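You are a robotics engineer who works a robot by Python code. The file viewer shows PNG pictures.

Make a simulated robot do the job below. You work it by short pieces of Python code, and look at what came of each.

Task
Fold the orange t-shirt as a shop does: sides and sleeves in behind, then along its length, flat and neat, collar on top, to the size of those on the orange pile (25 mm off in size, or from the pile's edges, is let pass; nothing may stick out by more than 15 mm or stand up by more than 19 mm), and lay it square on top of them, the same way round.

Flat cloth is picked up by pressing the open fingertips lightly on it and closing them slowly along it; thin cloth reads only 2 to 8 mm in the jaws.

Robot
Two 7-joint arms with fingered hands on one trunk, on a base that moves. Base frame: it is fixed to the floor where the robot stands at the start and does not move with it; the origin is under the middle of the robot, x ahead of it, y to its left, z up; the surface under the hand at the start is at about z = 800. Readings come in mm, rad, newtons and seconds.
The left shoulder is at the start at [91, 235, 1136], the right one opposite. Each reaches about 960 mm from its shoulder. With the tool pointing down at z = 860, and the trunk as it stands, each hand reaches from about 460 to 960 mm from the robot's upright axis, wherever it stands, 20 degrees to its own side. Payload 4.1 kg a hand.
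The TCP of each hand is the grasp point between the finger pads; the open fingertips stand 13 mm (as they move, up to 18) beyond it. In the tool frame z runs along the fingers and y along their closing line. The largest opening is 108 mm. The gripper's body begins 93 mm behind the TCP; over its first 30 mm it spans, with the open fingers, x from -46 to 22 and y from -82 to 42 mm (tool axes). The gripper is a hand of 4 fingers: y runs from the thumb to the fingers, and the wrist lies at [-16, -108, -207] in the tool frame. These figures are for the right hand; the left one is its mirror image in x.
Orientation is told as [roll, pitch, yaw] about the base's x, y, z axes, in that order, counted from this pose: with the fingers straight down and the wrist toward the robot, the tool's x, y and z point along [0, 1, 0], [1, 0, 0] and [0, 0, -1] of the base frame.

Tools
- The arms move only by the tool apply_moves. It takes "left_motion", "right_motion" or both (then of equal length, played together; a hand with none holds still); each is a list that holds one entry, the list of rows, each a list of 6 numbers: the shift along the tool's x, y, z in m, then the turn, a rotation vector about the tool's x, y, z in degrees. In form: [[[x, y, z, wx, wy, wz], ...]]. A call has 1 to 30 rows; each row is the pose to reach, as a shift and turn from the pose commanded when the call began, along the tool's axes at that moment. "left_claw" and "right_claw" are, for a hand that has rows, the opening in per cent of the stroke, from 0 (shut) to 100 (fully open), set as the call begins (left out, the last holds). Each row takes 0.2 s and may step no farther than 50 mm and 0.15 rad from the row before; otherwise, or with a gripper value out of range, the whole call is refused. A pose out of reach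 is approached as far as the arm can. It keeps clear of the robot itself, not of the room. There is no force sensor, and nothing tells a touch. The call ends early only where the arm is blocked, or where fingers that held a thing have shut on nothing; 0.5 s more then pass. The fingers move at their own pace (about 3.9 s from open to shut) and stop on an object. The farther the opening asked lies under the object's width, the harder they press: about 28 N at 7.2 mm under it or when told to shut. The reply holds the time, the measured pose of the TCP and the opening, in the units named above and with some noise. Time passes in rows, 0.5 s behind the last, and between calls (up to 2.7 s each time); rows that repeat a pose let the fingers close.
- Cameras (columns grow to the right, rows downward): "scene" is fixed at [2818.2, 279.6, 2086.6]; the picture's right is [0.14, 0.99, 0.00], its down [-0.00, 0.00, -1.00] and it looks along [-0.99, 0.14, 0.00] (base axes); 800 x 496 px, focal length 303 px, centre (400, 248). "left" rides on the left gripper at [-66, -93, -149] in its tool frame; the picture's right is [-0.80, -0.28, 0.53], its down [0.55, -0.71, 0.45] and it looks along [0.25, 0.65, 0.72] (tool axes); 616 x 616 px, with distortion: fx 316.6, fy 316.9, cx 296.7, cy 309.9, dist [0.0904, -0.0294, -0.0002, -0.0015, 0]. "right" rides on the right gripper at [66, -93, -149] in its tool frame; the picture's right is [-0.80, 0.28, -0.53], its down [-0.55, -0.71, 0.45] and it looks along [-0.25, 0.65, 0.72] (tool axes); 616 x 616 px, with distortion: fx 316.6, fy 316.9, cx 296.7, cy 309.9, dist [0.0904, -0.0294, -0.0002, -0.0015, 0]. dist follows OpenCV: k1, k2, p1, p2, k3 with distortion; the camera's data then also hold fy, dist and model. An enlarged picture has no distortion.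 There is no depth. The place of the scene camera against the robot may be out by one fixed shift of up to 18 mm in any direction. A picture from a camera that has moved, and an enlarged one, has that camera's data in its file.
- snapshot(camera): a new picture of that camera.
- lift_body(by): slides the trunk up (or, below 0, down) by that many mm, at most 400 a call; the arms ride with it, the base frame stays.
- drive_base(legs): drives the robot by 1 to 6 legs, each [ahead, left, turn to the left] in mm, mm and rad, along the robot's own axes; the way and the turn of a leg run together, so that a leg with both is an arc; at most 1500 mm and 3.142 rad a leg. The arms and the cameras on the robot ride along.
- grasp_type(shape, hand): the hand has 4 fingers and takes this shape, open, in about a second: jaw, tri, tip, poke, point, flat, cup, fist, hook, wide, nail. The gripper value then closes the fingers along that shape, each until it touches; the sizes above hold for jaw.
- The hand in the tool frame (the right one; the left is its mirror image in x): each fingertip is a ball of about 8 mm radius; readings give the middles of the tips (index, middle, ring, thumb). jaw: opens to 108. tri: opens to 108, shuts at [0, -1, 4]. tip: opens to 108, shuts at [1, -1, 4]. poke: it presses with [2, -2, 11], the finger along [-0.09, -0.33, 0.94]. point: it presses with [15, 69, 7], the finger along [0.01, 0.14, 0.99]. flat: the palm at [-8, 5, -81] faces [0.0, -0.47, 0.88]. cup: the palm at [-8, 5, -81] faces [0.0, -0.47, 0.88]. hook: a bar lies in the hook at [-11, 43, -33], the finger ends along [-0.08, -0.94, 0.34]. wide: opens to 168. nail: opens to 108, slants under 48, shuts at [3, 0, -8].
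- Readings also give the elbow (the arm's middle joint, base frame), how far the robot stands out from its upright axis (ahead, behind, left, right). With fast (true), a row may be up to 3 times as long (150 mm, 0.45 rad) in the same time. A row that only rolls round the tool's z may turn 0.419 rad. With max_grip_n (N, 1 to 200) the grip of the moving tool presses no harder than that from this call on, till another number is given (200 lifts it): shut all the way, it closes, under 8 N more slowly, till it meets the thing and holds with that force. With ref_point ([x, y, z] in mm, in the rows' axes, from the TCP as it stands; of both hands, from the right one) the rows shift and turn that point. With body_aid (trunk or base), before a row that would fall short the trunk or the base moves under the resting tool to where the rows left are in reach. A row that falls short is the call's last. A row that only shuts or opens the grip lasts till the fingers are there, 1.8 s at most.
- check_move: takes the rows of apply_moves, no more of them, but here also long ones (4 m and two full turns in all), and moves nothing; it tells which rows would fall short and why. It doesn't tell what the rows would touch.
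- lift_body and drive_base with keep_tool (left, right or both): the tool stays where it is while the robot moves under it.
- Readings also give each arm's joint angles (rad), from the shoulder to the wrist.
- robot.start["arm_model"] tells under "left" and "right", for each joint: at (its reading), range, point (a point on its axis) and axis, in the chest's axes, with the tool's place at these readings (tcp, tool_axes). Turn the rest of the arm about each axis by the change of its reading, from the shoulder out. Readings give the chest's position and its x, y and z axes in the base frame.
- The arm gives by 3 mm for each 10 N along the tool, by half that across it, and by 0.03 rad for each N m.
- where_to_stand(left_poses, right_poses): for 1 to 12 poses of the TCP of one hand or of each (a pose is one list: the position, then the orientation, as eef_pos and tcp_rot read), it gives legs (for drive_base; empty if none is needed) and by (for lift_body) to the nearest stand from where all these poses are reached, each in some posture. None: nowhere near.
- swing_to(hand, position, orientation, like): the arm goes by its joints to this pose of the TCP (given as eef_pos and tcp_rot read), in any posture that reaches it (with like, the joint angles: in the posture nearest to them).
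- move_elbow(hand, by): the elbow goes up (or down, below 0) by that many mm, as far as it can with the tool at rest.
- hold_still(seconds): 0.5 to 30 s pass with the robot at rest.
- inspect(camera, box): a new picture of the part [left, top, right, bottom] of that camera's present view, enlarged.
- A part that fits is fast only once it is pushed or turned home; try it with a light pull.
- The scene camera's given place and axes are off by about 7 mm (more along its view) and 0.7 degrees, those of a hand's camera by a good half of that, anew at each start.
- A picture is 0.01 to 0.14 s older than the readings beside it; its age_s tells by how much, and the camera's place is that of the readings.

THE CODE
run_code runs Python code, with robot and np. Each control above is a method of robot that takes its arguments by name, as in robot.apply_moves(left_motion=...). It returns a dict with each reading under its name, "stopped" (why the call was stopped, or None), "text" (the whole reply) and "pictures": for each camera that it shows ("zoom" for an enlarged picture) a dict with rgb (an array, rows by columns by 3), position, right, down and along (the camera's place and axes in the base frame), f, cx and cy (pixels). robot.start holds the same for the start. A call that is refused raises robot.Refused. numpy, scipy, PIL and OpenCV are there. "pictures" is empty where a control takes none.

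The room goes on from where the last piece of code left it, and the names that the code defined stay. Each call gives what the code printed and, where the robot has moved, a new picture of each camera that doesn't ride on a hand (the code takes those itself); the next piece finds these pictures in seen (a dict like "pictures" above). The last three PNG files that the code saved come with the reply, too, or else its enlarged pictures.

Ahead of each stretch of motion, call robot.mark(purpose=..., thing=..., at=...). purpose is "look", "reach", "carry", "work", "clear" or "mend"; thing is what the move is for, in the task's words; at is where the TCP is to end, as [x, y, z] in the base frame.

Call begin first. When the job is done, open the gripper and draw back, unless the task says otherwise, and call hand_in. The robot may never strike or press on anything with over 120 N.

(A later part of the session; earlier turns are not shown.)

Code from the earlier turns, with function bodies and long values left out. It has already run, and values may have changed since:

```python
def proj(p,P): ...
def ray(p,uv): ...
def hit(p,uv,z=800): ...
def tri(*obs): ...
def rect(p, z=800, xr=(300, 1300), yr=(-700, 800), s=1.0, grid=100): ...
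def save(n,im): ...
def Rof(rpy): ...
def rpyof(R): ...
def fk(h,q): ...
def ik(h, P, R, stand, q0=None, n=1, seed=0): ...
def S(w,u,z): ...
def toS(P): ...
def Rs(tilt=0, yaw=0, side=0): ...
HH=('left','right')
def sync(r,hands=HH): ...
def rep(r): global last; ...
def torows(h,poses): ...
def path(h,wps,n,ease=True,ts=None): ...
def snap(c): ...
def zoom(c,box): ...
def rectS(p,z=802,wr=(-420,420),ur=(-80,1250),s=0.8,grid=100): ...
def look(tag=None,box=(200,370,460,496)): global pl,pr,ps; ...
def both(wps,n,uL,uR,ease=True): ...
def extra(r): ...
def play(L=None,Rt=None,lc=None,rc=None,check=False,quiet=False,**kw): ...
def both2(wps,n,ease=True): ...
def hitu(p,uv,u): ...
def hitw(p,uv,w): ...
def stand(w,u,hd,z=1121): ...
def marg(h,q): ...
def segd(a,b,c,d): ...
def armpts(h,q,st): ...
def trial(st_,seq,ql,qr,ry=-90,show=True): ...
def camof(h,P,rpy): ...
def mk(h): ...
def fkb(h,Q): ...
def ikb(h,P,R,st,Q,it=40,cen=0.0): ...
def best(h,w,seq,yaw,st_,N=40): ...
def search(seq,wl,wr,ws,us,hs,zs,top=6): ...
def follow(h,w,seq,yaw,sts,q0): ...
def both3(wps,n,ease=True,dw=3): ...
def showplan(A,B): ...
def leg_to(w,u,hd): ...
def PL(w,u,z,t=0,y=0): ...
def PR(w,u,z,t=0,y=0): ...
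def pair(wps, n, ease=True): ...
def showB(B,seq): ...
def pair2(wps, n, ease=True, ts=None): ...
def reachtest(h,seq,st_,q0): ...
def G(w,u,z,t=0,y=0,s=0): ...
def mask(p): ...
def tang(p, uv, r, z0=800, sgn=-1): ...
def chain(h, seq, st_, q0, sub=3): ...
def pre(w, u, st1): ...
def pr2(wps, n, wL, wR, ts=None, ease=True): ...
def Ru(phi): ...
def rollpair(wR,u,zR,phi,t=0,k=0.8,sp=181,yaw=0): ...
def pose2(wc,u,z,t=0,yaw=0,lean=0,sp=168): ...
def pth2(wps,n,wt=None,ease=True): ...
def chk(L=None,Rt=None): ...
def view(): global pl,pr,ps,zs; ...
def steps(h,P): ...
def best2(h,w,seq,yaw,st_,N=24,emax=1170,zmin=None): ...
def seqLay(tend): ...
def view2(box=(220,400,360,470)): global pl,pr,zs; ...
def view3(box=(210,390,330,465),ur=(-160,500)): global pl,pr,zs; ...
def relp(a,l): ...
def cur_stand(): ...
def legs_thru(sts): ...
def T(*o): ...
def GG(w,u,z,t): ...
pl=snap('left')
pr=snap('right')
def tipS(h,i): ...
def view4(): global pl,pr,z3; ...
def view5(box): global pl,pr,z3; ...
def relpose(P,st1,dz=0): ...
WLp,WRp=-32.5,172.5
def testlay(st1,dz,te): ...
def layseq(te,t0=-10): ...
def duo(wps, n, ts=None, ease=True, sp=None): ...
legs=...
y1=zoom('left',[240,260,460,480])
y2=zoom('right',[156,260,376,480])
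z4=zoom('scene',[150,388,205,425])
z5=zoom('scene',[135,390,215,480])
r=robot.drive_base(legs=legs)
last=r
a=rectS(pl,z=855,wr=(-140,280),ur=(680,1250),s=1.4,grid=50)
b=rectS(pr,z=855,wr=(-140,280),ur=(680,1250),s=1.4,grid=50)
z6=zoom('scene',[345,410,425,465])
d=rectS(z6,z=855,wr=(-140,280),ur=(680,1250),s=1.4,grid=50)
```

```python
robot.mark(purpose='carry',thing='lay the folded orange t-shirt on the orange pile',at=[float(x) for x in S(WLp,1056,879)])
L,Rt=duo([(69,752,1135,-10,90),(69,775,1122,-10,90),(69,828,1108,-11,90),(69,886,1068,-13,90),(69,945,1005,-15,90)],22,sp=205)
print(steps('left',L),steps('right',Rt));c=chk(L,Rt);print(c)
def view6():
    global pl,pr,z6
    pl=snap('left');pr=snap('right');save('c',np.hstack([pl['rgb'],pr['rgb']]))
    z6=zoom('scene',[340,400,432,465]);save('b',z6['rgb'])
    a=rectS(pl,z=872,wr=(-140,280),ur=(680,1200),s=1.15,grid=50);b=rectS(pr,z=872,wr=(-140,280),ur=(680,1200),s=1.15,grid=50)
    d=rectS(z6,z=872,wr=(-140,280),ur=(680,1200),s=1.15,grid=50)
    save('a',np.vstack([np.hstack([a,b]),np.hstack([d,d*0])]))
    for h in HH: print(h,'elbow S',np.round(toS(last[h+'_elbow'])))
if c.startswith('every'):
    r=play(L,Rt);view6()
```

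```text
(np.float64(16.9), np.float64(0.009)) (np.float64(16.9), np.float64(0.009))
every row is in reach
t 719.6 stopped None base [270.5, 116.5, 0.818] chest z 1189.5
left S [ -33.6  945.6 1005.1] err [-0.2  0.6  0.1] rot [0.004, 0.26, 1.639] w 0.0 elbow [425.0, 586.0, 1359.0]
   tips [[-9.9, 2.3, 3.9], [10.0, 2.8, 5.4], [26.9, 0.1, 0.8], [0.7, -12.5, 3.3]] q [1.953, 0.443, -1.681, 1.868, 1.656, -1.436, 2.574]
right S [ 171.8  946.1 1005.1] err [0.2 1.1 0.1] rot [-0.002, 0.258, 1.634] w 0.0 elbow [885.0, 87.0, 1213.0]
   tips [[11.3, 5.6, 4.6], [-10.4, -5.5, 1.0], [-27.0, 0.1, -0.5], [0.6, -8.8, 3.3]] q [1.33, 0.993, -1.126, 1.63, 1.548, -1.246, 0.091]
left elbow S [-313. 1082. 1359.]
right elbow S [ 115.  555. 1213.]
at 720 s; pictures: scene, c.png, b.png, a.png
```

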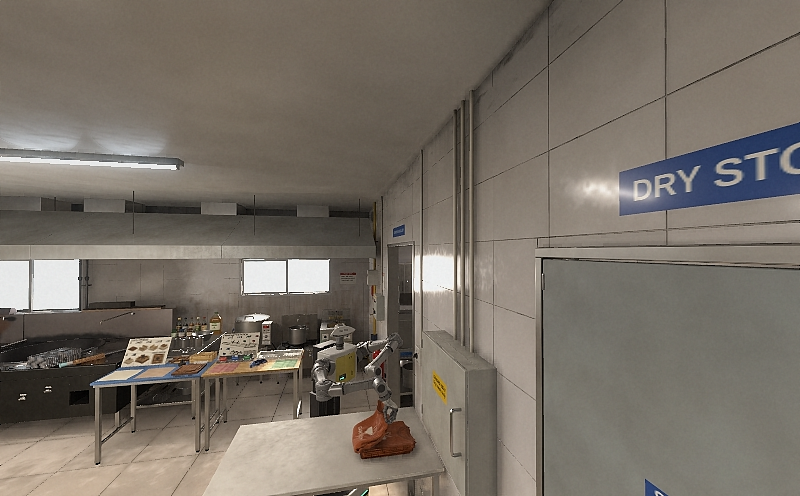

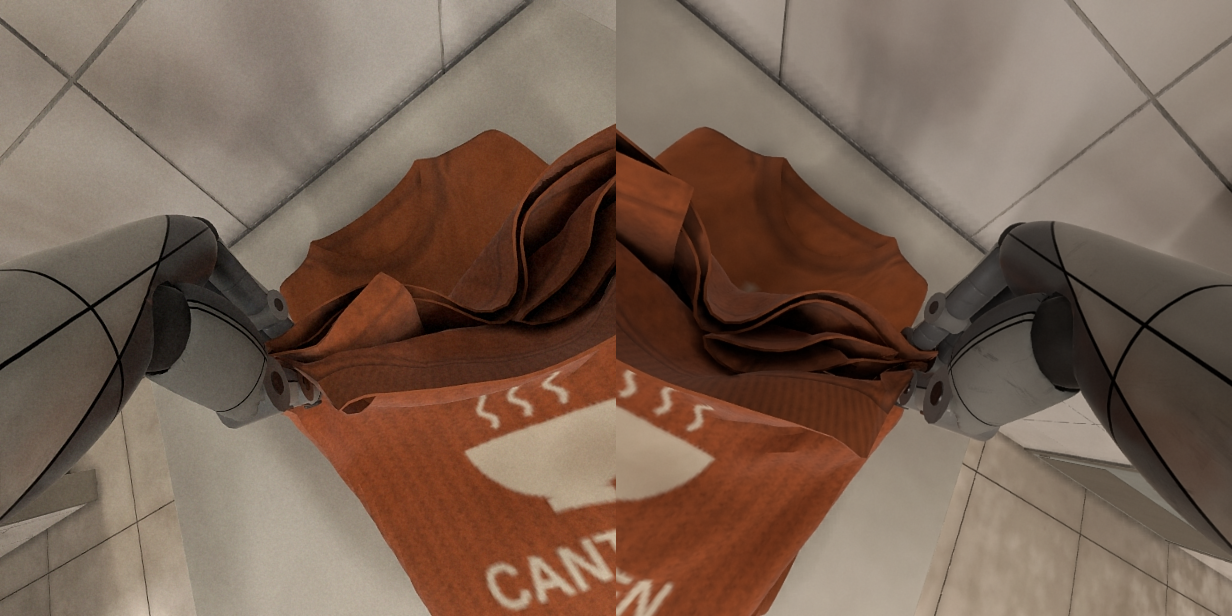

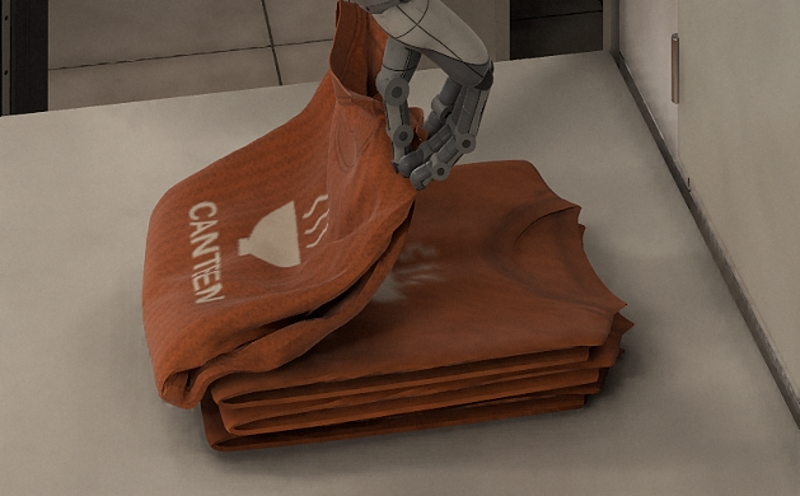

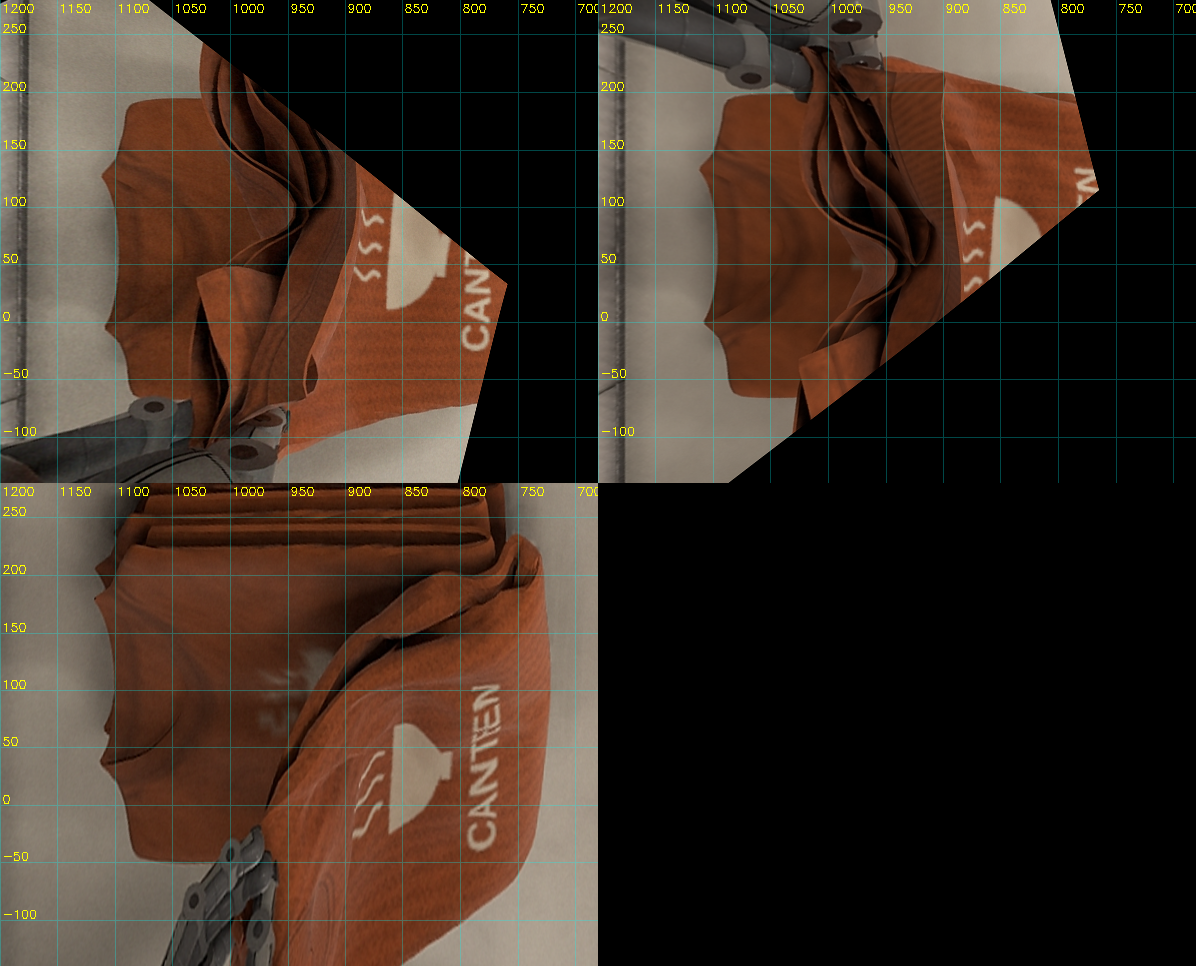

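```python
L,Rt=duo([(68,985,998,-17,90),(68,1012,975,-18,90)],9,sp=206)
print(steps('left',L),steps('right',Rt));c=chk(L,Rt);print(c)
if c.startswith('every'):
    r=play(L,Rt);view6()
```

```text
(np.float64(10.4), np.float64(0.009)) (np.float64(10.4), np.float64(0.009))
every row is in reach
t 722.1 stopped None base [270.5, 116.5, 0.818] chest z 1189.5
left S [ -35.  1012.4  974.6] err [-0.1  0.4 -0.4] rot [0.002, 0.312, 1.637] w 0.0 elbow [397.0, 625.0, 1330.0]
   tips [[-9.9, 2.3, 3.9], [10.0, 2.8, 5.4], [26.9, 0.1, 0.8], [0.7, -12.5, 3.3]] q [1.852, 0.539, -1.724, 1.829, 1.583, -1.372, 2.445]
right S [ 171.8 1012.9  975.1] err [0.8 0.9 0.1] rot [-0.004, 0.312, 1.634] w 0.0 elbow [861.0, 168.0, 1197.1]
   tips [[11.3, 5.6, 4.6], [-10.4, -5.5, 1.0], [-27.0, 0.1, -0.5], [0.6, -8.8, 3.3]] q [1.377, 0.773, -1.171, 1.36, 1.515, -1.274, 0.033]
left elbow S [-338. 1122. 1330.]
right elbow S [  96.  637. 1197.]
at 723 s; pictures: scene, c.png, b.png, a.png
```

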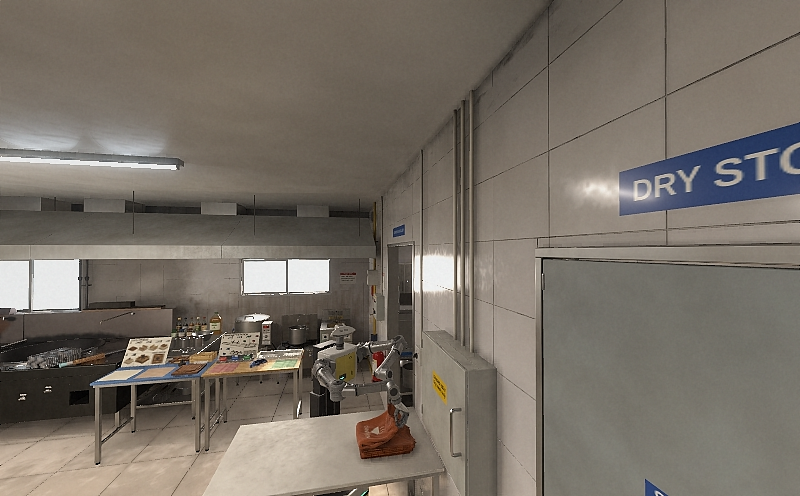

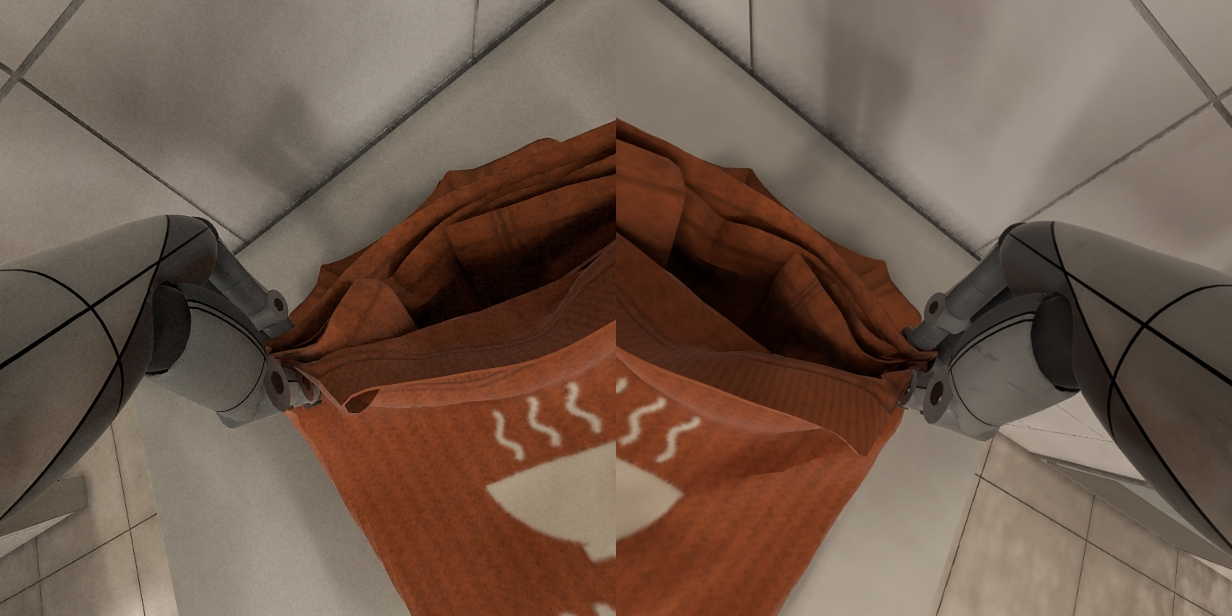

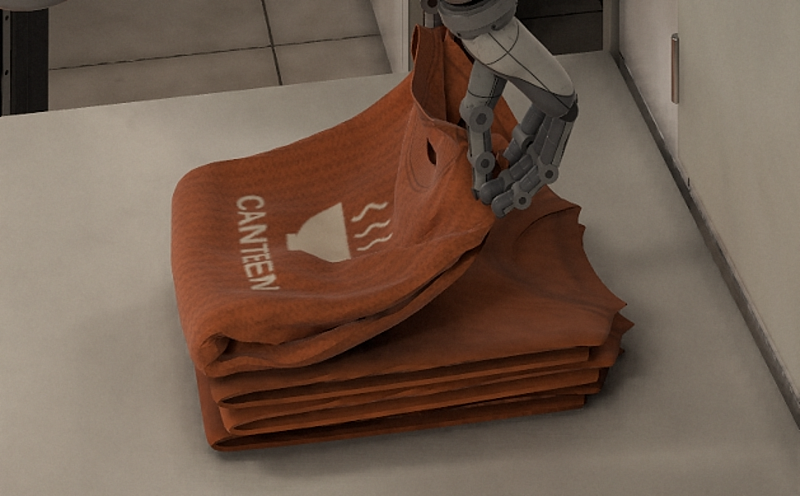

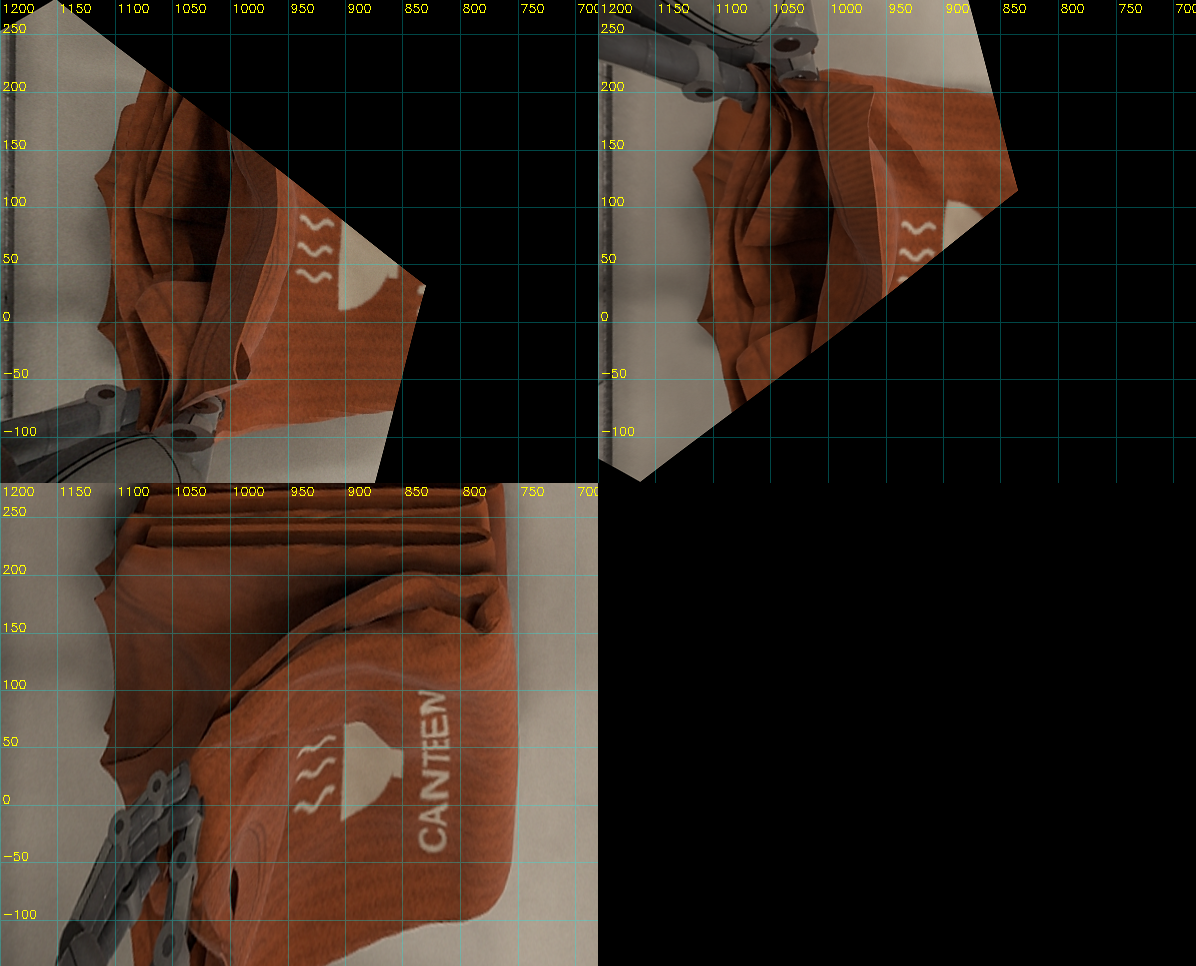

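```python
L,Rt=duo([(69,1042,946,-20,90),(69,1056,910,-22,90),(69,1063,884,-23,90)],12,sp=208)
print(steps('left',L),steps('right',Rt));c=chk(L,Rt);print(c)
if c.startswith('every'):
    r=play(L,Rt);view6()
```

```text
(np.float64(11.9), np.float64(0.011)) (np.float64(11.9), np.float64(0.011))
every row is in reach
t 727.6 stopped None base [270.5, 116.5, 0.818] chest z 1189.2
left S [ -35.4 1064.   885.1] err [-0.4  1.   1.1] rot [0.002, 0.398, 1.639] w 0.0 elbow [385.0, 652.0, 1265.0]
   tips [[-9.9, 2.3, 3.9], [10.0, 2.8, 5.4], [26.9, 0.1, 0.8], [0.7, -12.5, 3.3]] q [1.679, 0.555, -1.791, 1.71, 1.485, -1.232, 2.327]
right S [ 173.2 1064.6  884.7] err [0.1 1.6 0.7] rot [-0.005, 0.396, 1.634] w 0.0 elbow [807.0, 254.0, 1152.0]
   tips [[11.3, 5.6, 4.6], [-10.4, -5.5, 1.0], [-27.0, 0.1, -0.5], [0.6, -8.8, 3.3]] q [1.36, 0.485, -1.222, 0.932, 1.473, -1.243, -0.131]
left elbow S [-349. 1150. 1265.]
right elbow S [  47.  726. 1152.]
at 729 s; pictures: scene, c.png, b.png, a.png
```

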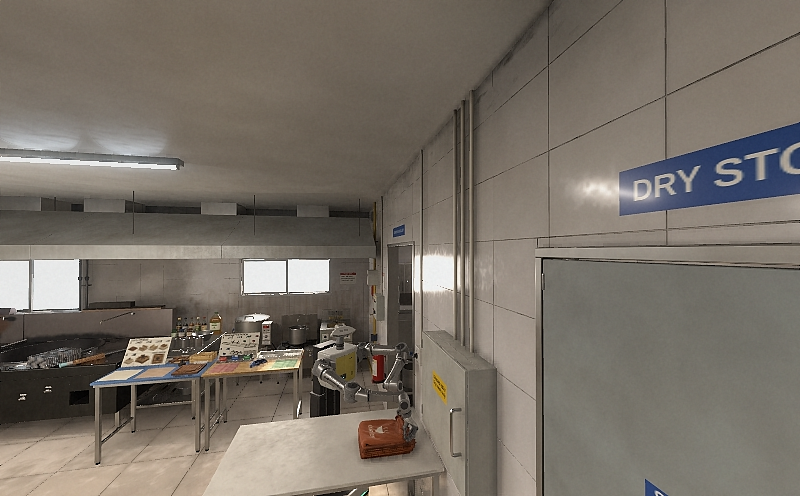

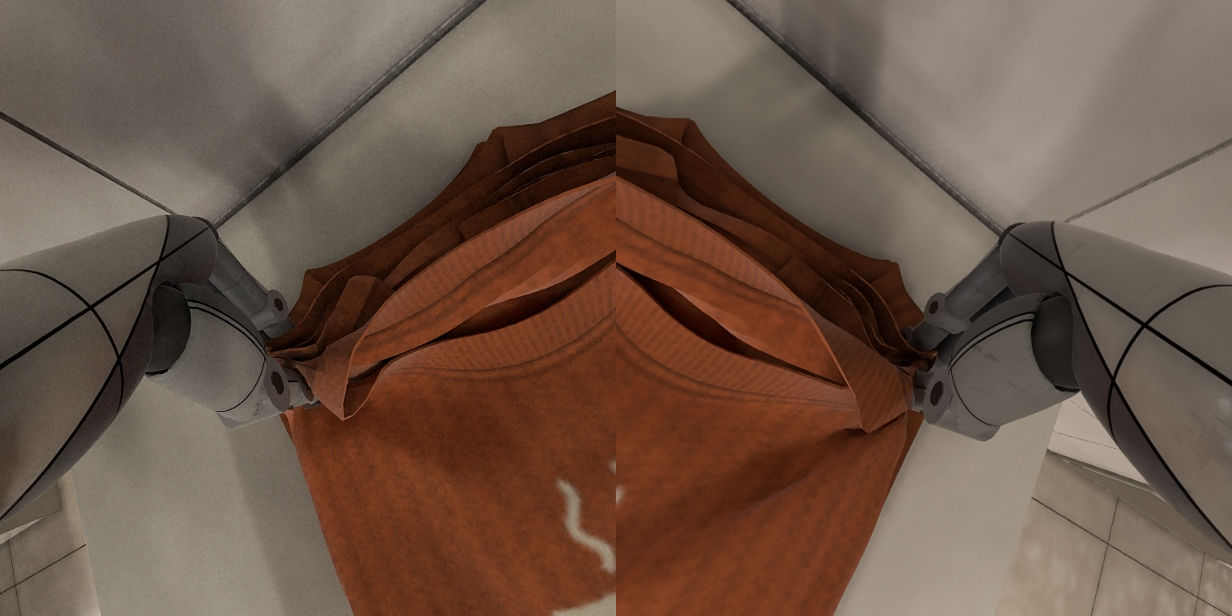

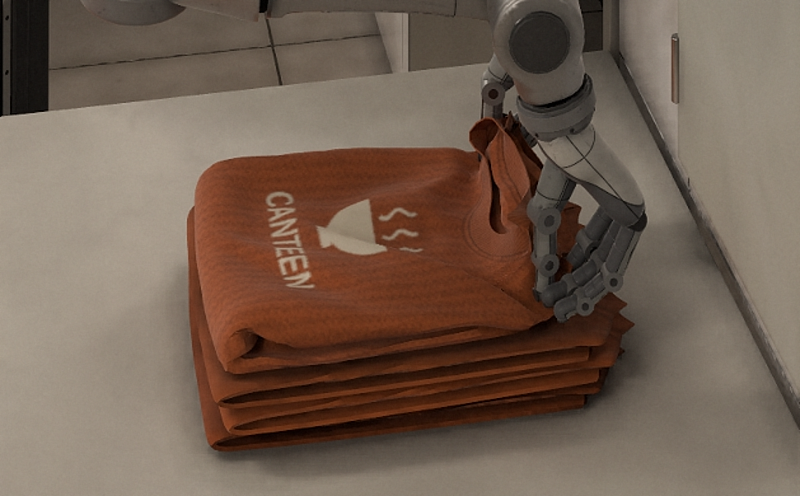

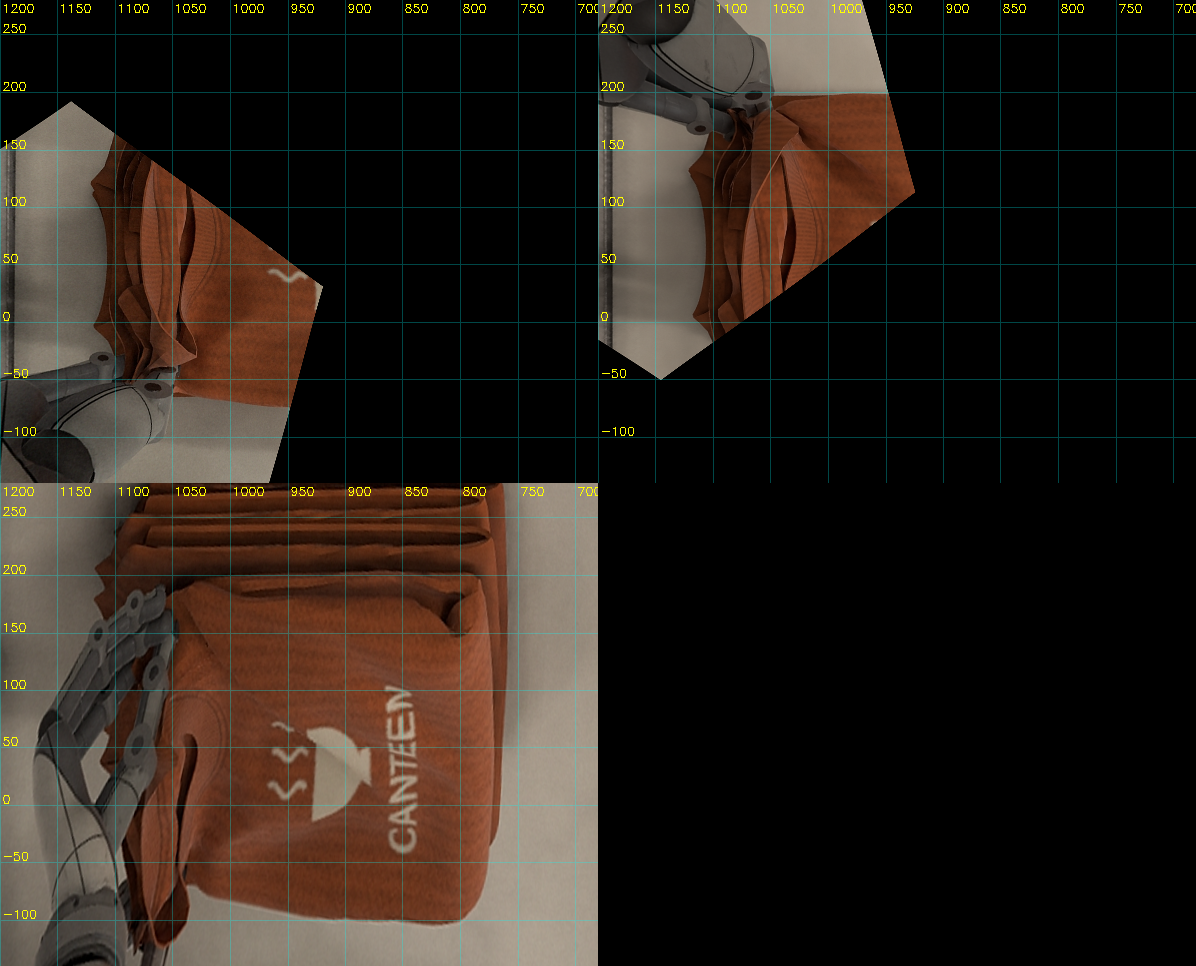

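```python
robot.mark(purpose='clear',thing='folded orange t-shirt on the pile',at=[float(x) for x in S(-35,1110,975)])
L,Rt=duo([(69,1067,884,-22.5,90),(69,1082,883,-19,90),(69,1102,882,-12,90),(69,1124,882,-4,90),(69,1146,885,3,90),(69,1140,930,5,90),(69,1100,985,5,90)],22,ts=[0,.17,.32,.45,.58,.70,.84,1],ease=False)
print(steps('left',L),steps('right',Rt));c=chk(L,Rt);print(c)
st=cur_stand()
e,m,QQ,PT=chain('left',[(-35,1063,884,-23,90),(-35,1082,883,-19,90),(-35,1102,882,-12,90),(-35,1124,882,-4,90),(-35,1146,885,3,90),(-35,1140,930,5,90),(-35,1100,985,5,90)],(*st,1189),last['left_joint angles'])
print(e,m,[np.round(toS(p[3])).tolist() for p in PT])
if c.startswith('every') and max(toS(p[3])[1] for p in PT)<1170:
    r=play(L,Rt,lc=22,rc=22);view6()
```

```text
(np.float64(22.3), np.float64(0.054)) (np.float64(22.3), np.float64(0.054))
every row is in reach
0 0.48 [[-347.0, 1149.0, 1258.0], [-346.0, 1148.0, 1260.0], [-340.0, 1144.0, 1261.0], [-334.0, 1138.0, 1259.0], [-330.0, 1135.0, 1256.0], [-332.0, 1131.0, 1286.0], [-328.0, 1110.0, 1334.0]]
t 735.6 stopped None base [270.5, 116.5, 0.818] chest z 1190.1
left S [ -35.3 1100.5  985. ] err [-0.3  0.5  0. ] rot [-0.002, -0.086, 1.635] w 23.8 elbow [407.0, 611.0, 1345.0]
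   tips [[-8.9, 18.4, 4.4], [10.6, 19.4, 4.4], [27.2, 19.3, -0.2], [1.0, -19.9, 3.0]] q [1.913, 0.503, -1.906, 1.82, 1.351, -1.504, 2.512]
right S [ 173.4 1099.9  985.2] err [ 0.4 -0.1  0.2] rot [0.002, -0.087, 1.637] w 22.4 elbow [858.0, 170.0, 1167.0]
   tips [[9.1, 19.9, 4.3], [-10.1, 20.1, 3.0], [-27.3, 20.1, 0.4], [-1.3, -19.5, 3.6]] q [1.299, 0.737, -1.087, 1.339, 1.433, -0.902, 0.012]
left elbow S [-329. 1108. 1345.]
right elbow S [  93.  639. 1167.]
at 736 s; pictures: scene, c.png, b.png, a.png
```

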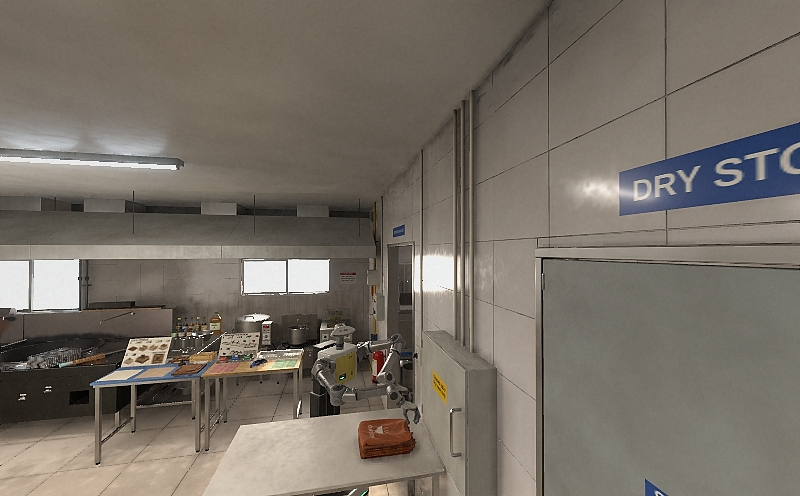

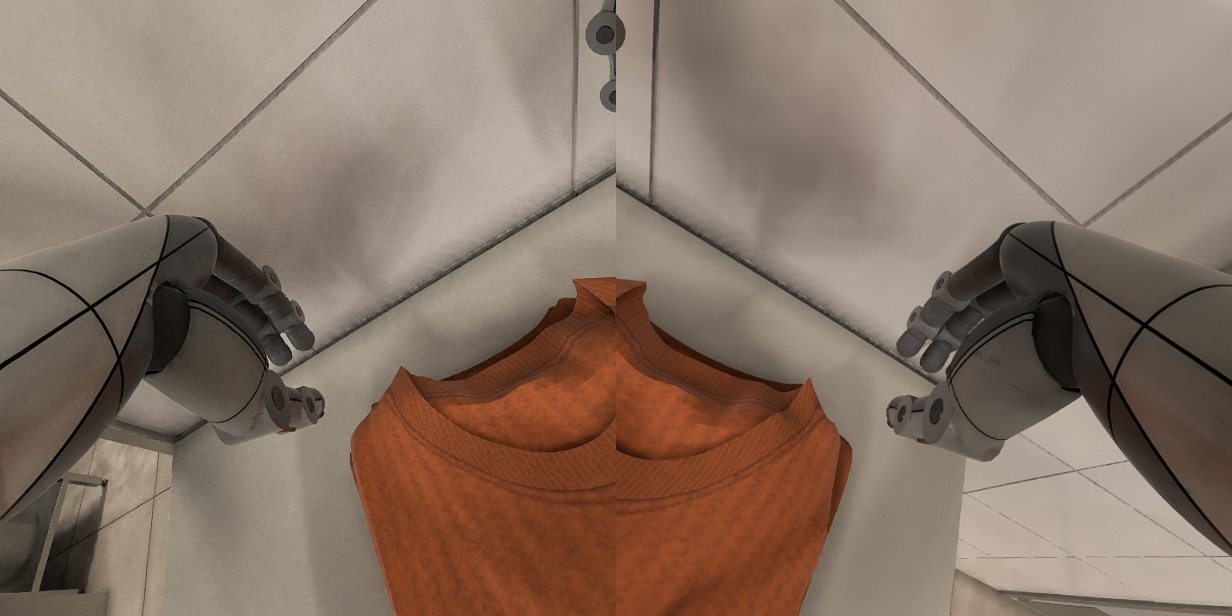

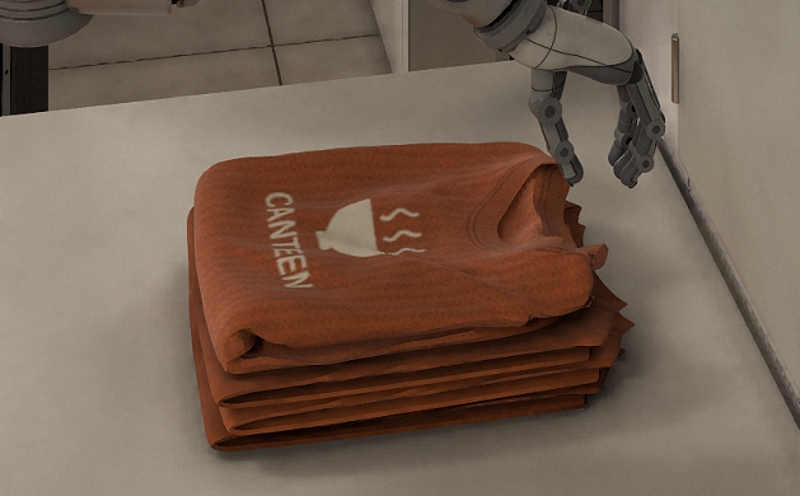

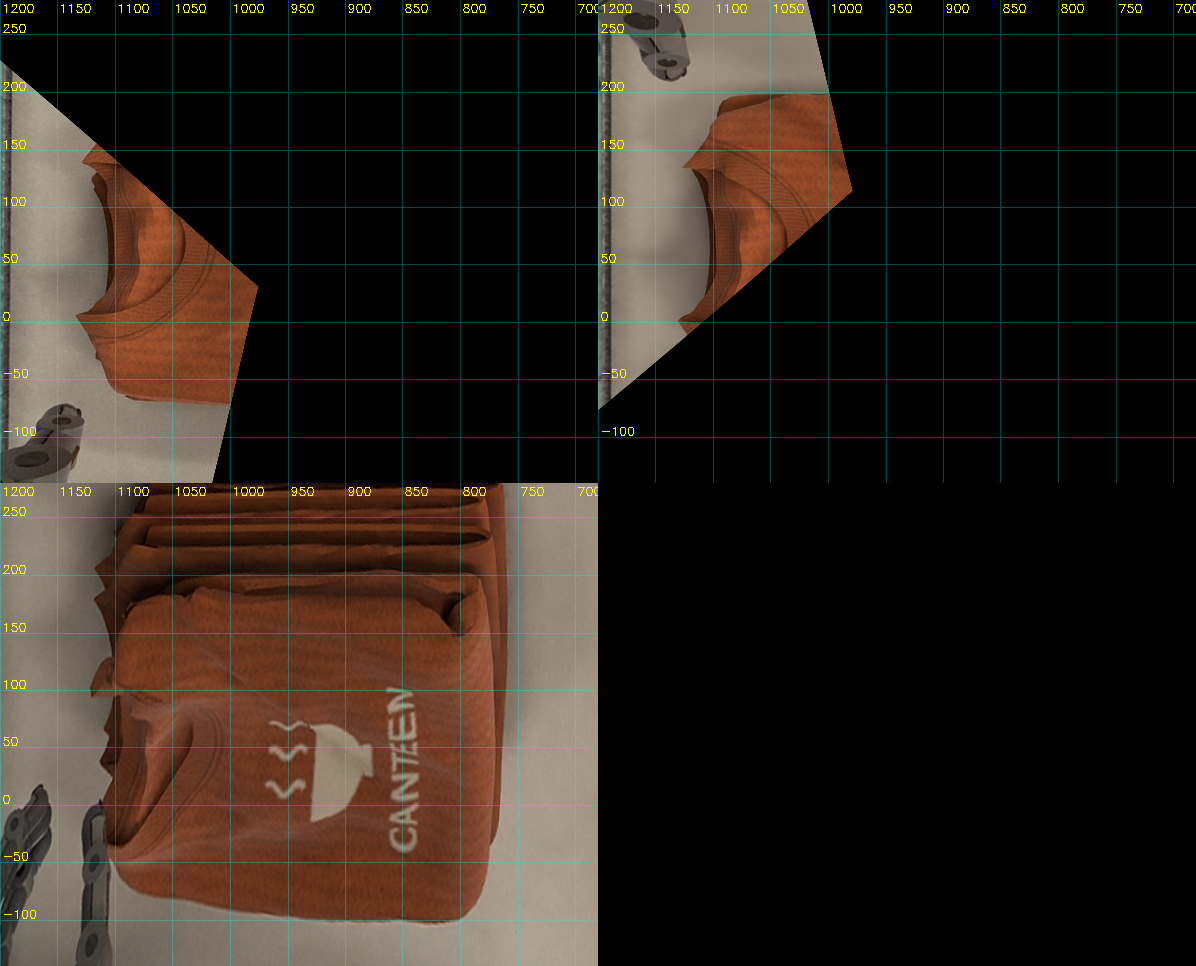

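```python
z7=zoom('scene',[385,415,420,455]);save('a',z7['rgb'])
z8=zoom('scene',[352,415,392,460]);save('b',z8['rgb'])
y1=zoom('left',[340,260,616,536]);y2=zoom('right',[0,260,276,536]);save('c',np.hstack([y1['rgb'],y2['rgb']]))
print('far tip',T((pl,(573,279)),(pr,(30,281))),T((pl,(573,279)),(pr,(30,281)),(z6,(604,245))))
print('near tip',T((pl,(402,367)),(pr,(195,378))))
print('pile far tip',T((pr,(0,0)),(z6,(627,305))) if False else np.round(hitw(z6,(627,305),135)))
```

```text
far tip (array([  70., 1043., 1034.]), ([0.2, 0.2],)) (array([  83., 1106.,  911.]), ([36.5, 61.0, 41.6],))
near tip (array([  64.,  792., 1503.]), ([3.6, 3.6],))
pile far tip [ 135. 1131.  842.]
at 736 s; pictures: a.png, b.png, c.png
```

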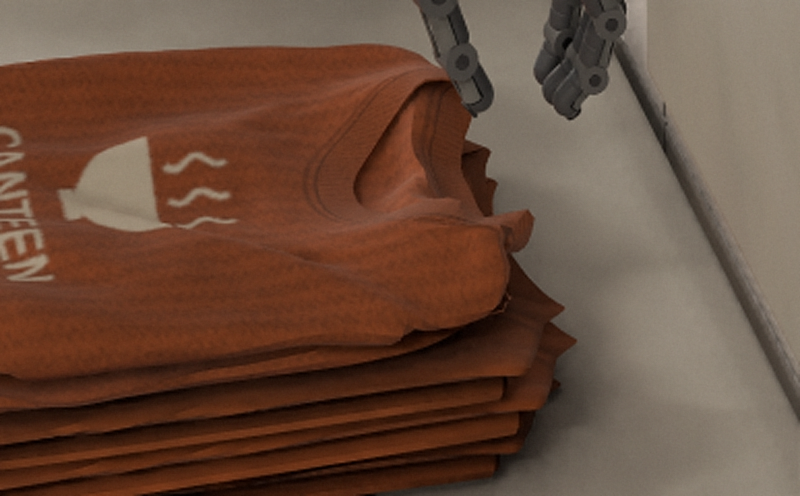

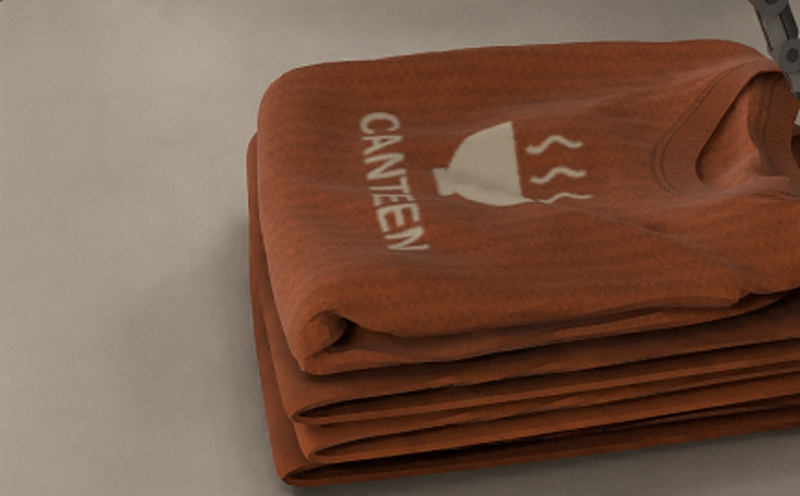

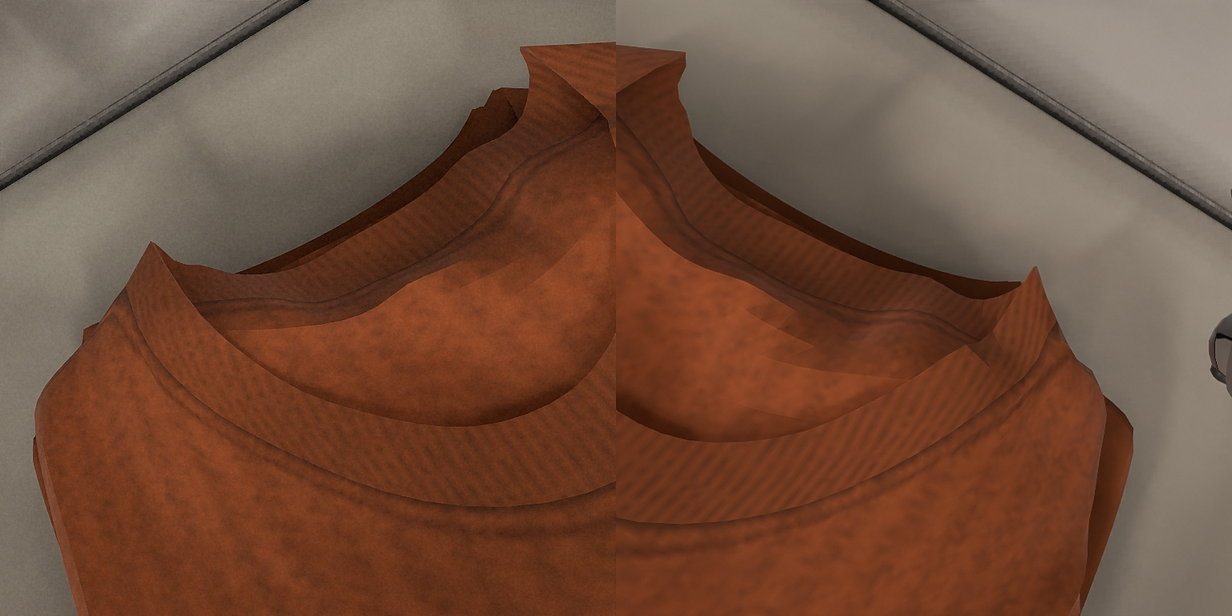

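```python
print('near tip',T((y1,(151,242)),(y2,(70,53))))
print('far tip',T((y1,(521,46)),(y2,(420,266))),T((y1,(521,46)),(y2,(420,266)),(z7,(530,210))))
print('near tip w/ scene',T((y1,(151,242)),(y2,(70,53)),(z7,(447,80))))
# silhouette / edge heights from the scene camera with assumed w
for nm,uv,w in [('far tip',(530,210),135),('far shoulder top',(480,224),165),('far shoulder corner',(505,290),190),('pile far tip',(563,308),135),('pile far corner',(530,374),200),('near shoulder sil',(380,45),-45),('near collar',(440,68),0)]:
    print(nm,np.round(hitw(z7,uv,w)))
for nm,uv,w in [('far loop top',(325,305),192),('far loop hole top',(330,313),197),('far loop bottom',(310,372),198),('pile top far edge',(450,385),202),('packet far edge bottom',(450,362),198),('packet far edge mid',(520,335),198),('near sil fold',(300,66),-60),('near sil mid',(500,46),-62),('near sil 2',(650,42),-60)]:
    print(nm,np.round(hitw(z8,uv,w)))
```

```text
near tip (array([   8., 1125.,  886.]), ([1.3, 1.3],))
far tip (array([ 134., 1121.,  885.]), ([1.0, 1.0],)) (array([ 131., 1115.,  895.]), ([2.6, 1.7, 2.1],))
near tip w/ scene (array([  13., 1107.,  905.]), ([8.6, 6.4, 13.2],))
far tip [ 135. 1112.  896.]
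far shoulder top [ 165. 1078.  911.]
far shoulder corner [ 190. 1085.  892.]
pile far tip [ 135. 1130.  843.]
pile far corner [ 200. 1096.  854.]
near shoulder sil [ -45. 1070.  890.]
near collar [   0. 1094.  898.]
far loop top [192. 796. 903.]
far loop hole top [197. 799. 902.]
far loop bottom [198. 787. 871.]
pile top far edge [202. 865. 856.]
packet far edge bottom [198. 865. 866.]
packet far edge mid [198. 905. 876.]
near sil fold [-60. 804. 895.]
near sil mid [-62. 931. 892.]
near sil 2 [ -60. 1028.  885.]
at 736 s; pictures: none, as the robot has not moved
```

```python
views=[('l0',pl),('r0',pr)]
robot.mark(purpose='reach',thing='fold end of the orange t-shirt on the pile, to pat it flat',at=[float(x) for x in S(-35,820,1000)])
L,Rt=duo([(69,960,1015,-4,90)],8);c=chk(L,Rt);print(c)
if c.startswith('every'):
    r=play(L,Rt,quiet=True);views+=[('l1',snap('left')),('r1',snap('right'))]
    L,Rt=duo([(69,830,1010,-10,90)],8);c=chk(L,Rt);print(c)
    if c.startswith('every'):
        r=play(L,Rt);view6();views+=[('l2',pl),('r2',pr)]
```

```text
every row is in reach
every row is in reach
t 740.2 stopped None base [270.5, 116.5, 0.818] chest z 1189.4
left S [ -35.1  830.9 1010.3] err [-0.1  0.9  0.3] rot [0.0, 0.173, 1.637] w 23.8 elbow [480.0, 513.0, 1357.0]
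   tips [[-8.9, 18.4, 4.4], [10.6, 19.4, 4.4], [27.2, 19.3, -0.2], [1.0, -19.9, 3.0]] q [2.018, 0.216, -1.578, 1.847, 1.707, -1.571, 2.789]
right S [ 173.2  830.4 1010.1] err [0.2 0.5 0.1] rot [0.003, 0.171, 1.634] w 22.4 elbow [884.0, -46.0, 1224.0]
   tips [[9.1, 19.9, 4.3], [-10.1, 20.1, 3.0], [-27.3, 20.1, 0.4], [-1.3, -19.5, 3.6]] q [1.161, 1.321, -1.025, 1.939, 1.607, -1.119, 0.059]
left elbow S [-263. 1006. 1357.]
right elbow S [ 105.  422. 1224.]
at 740 s; pictures: scene, c.png, b.png, a.png
```

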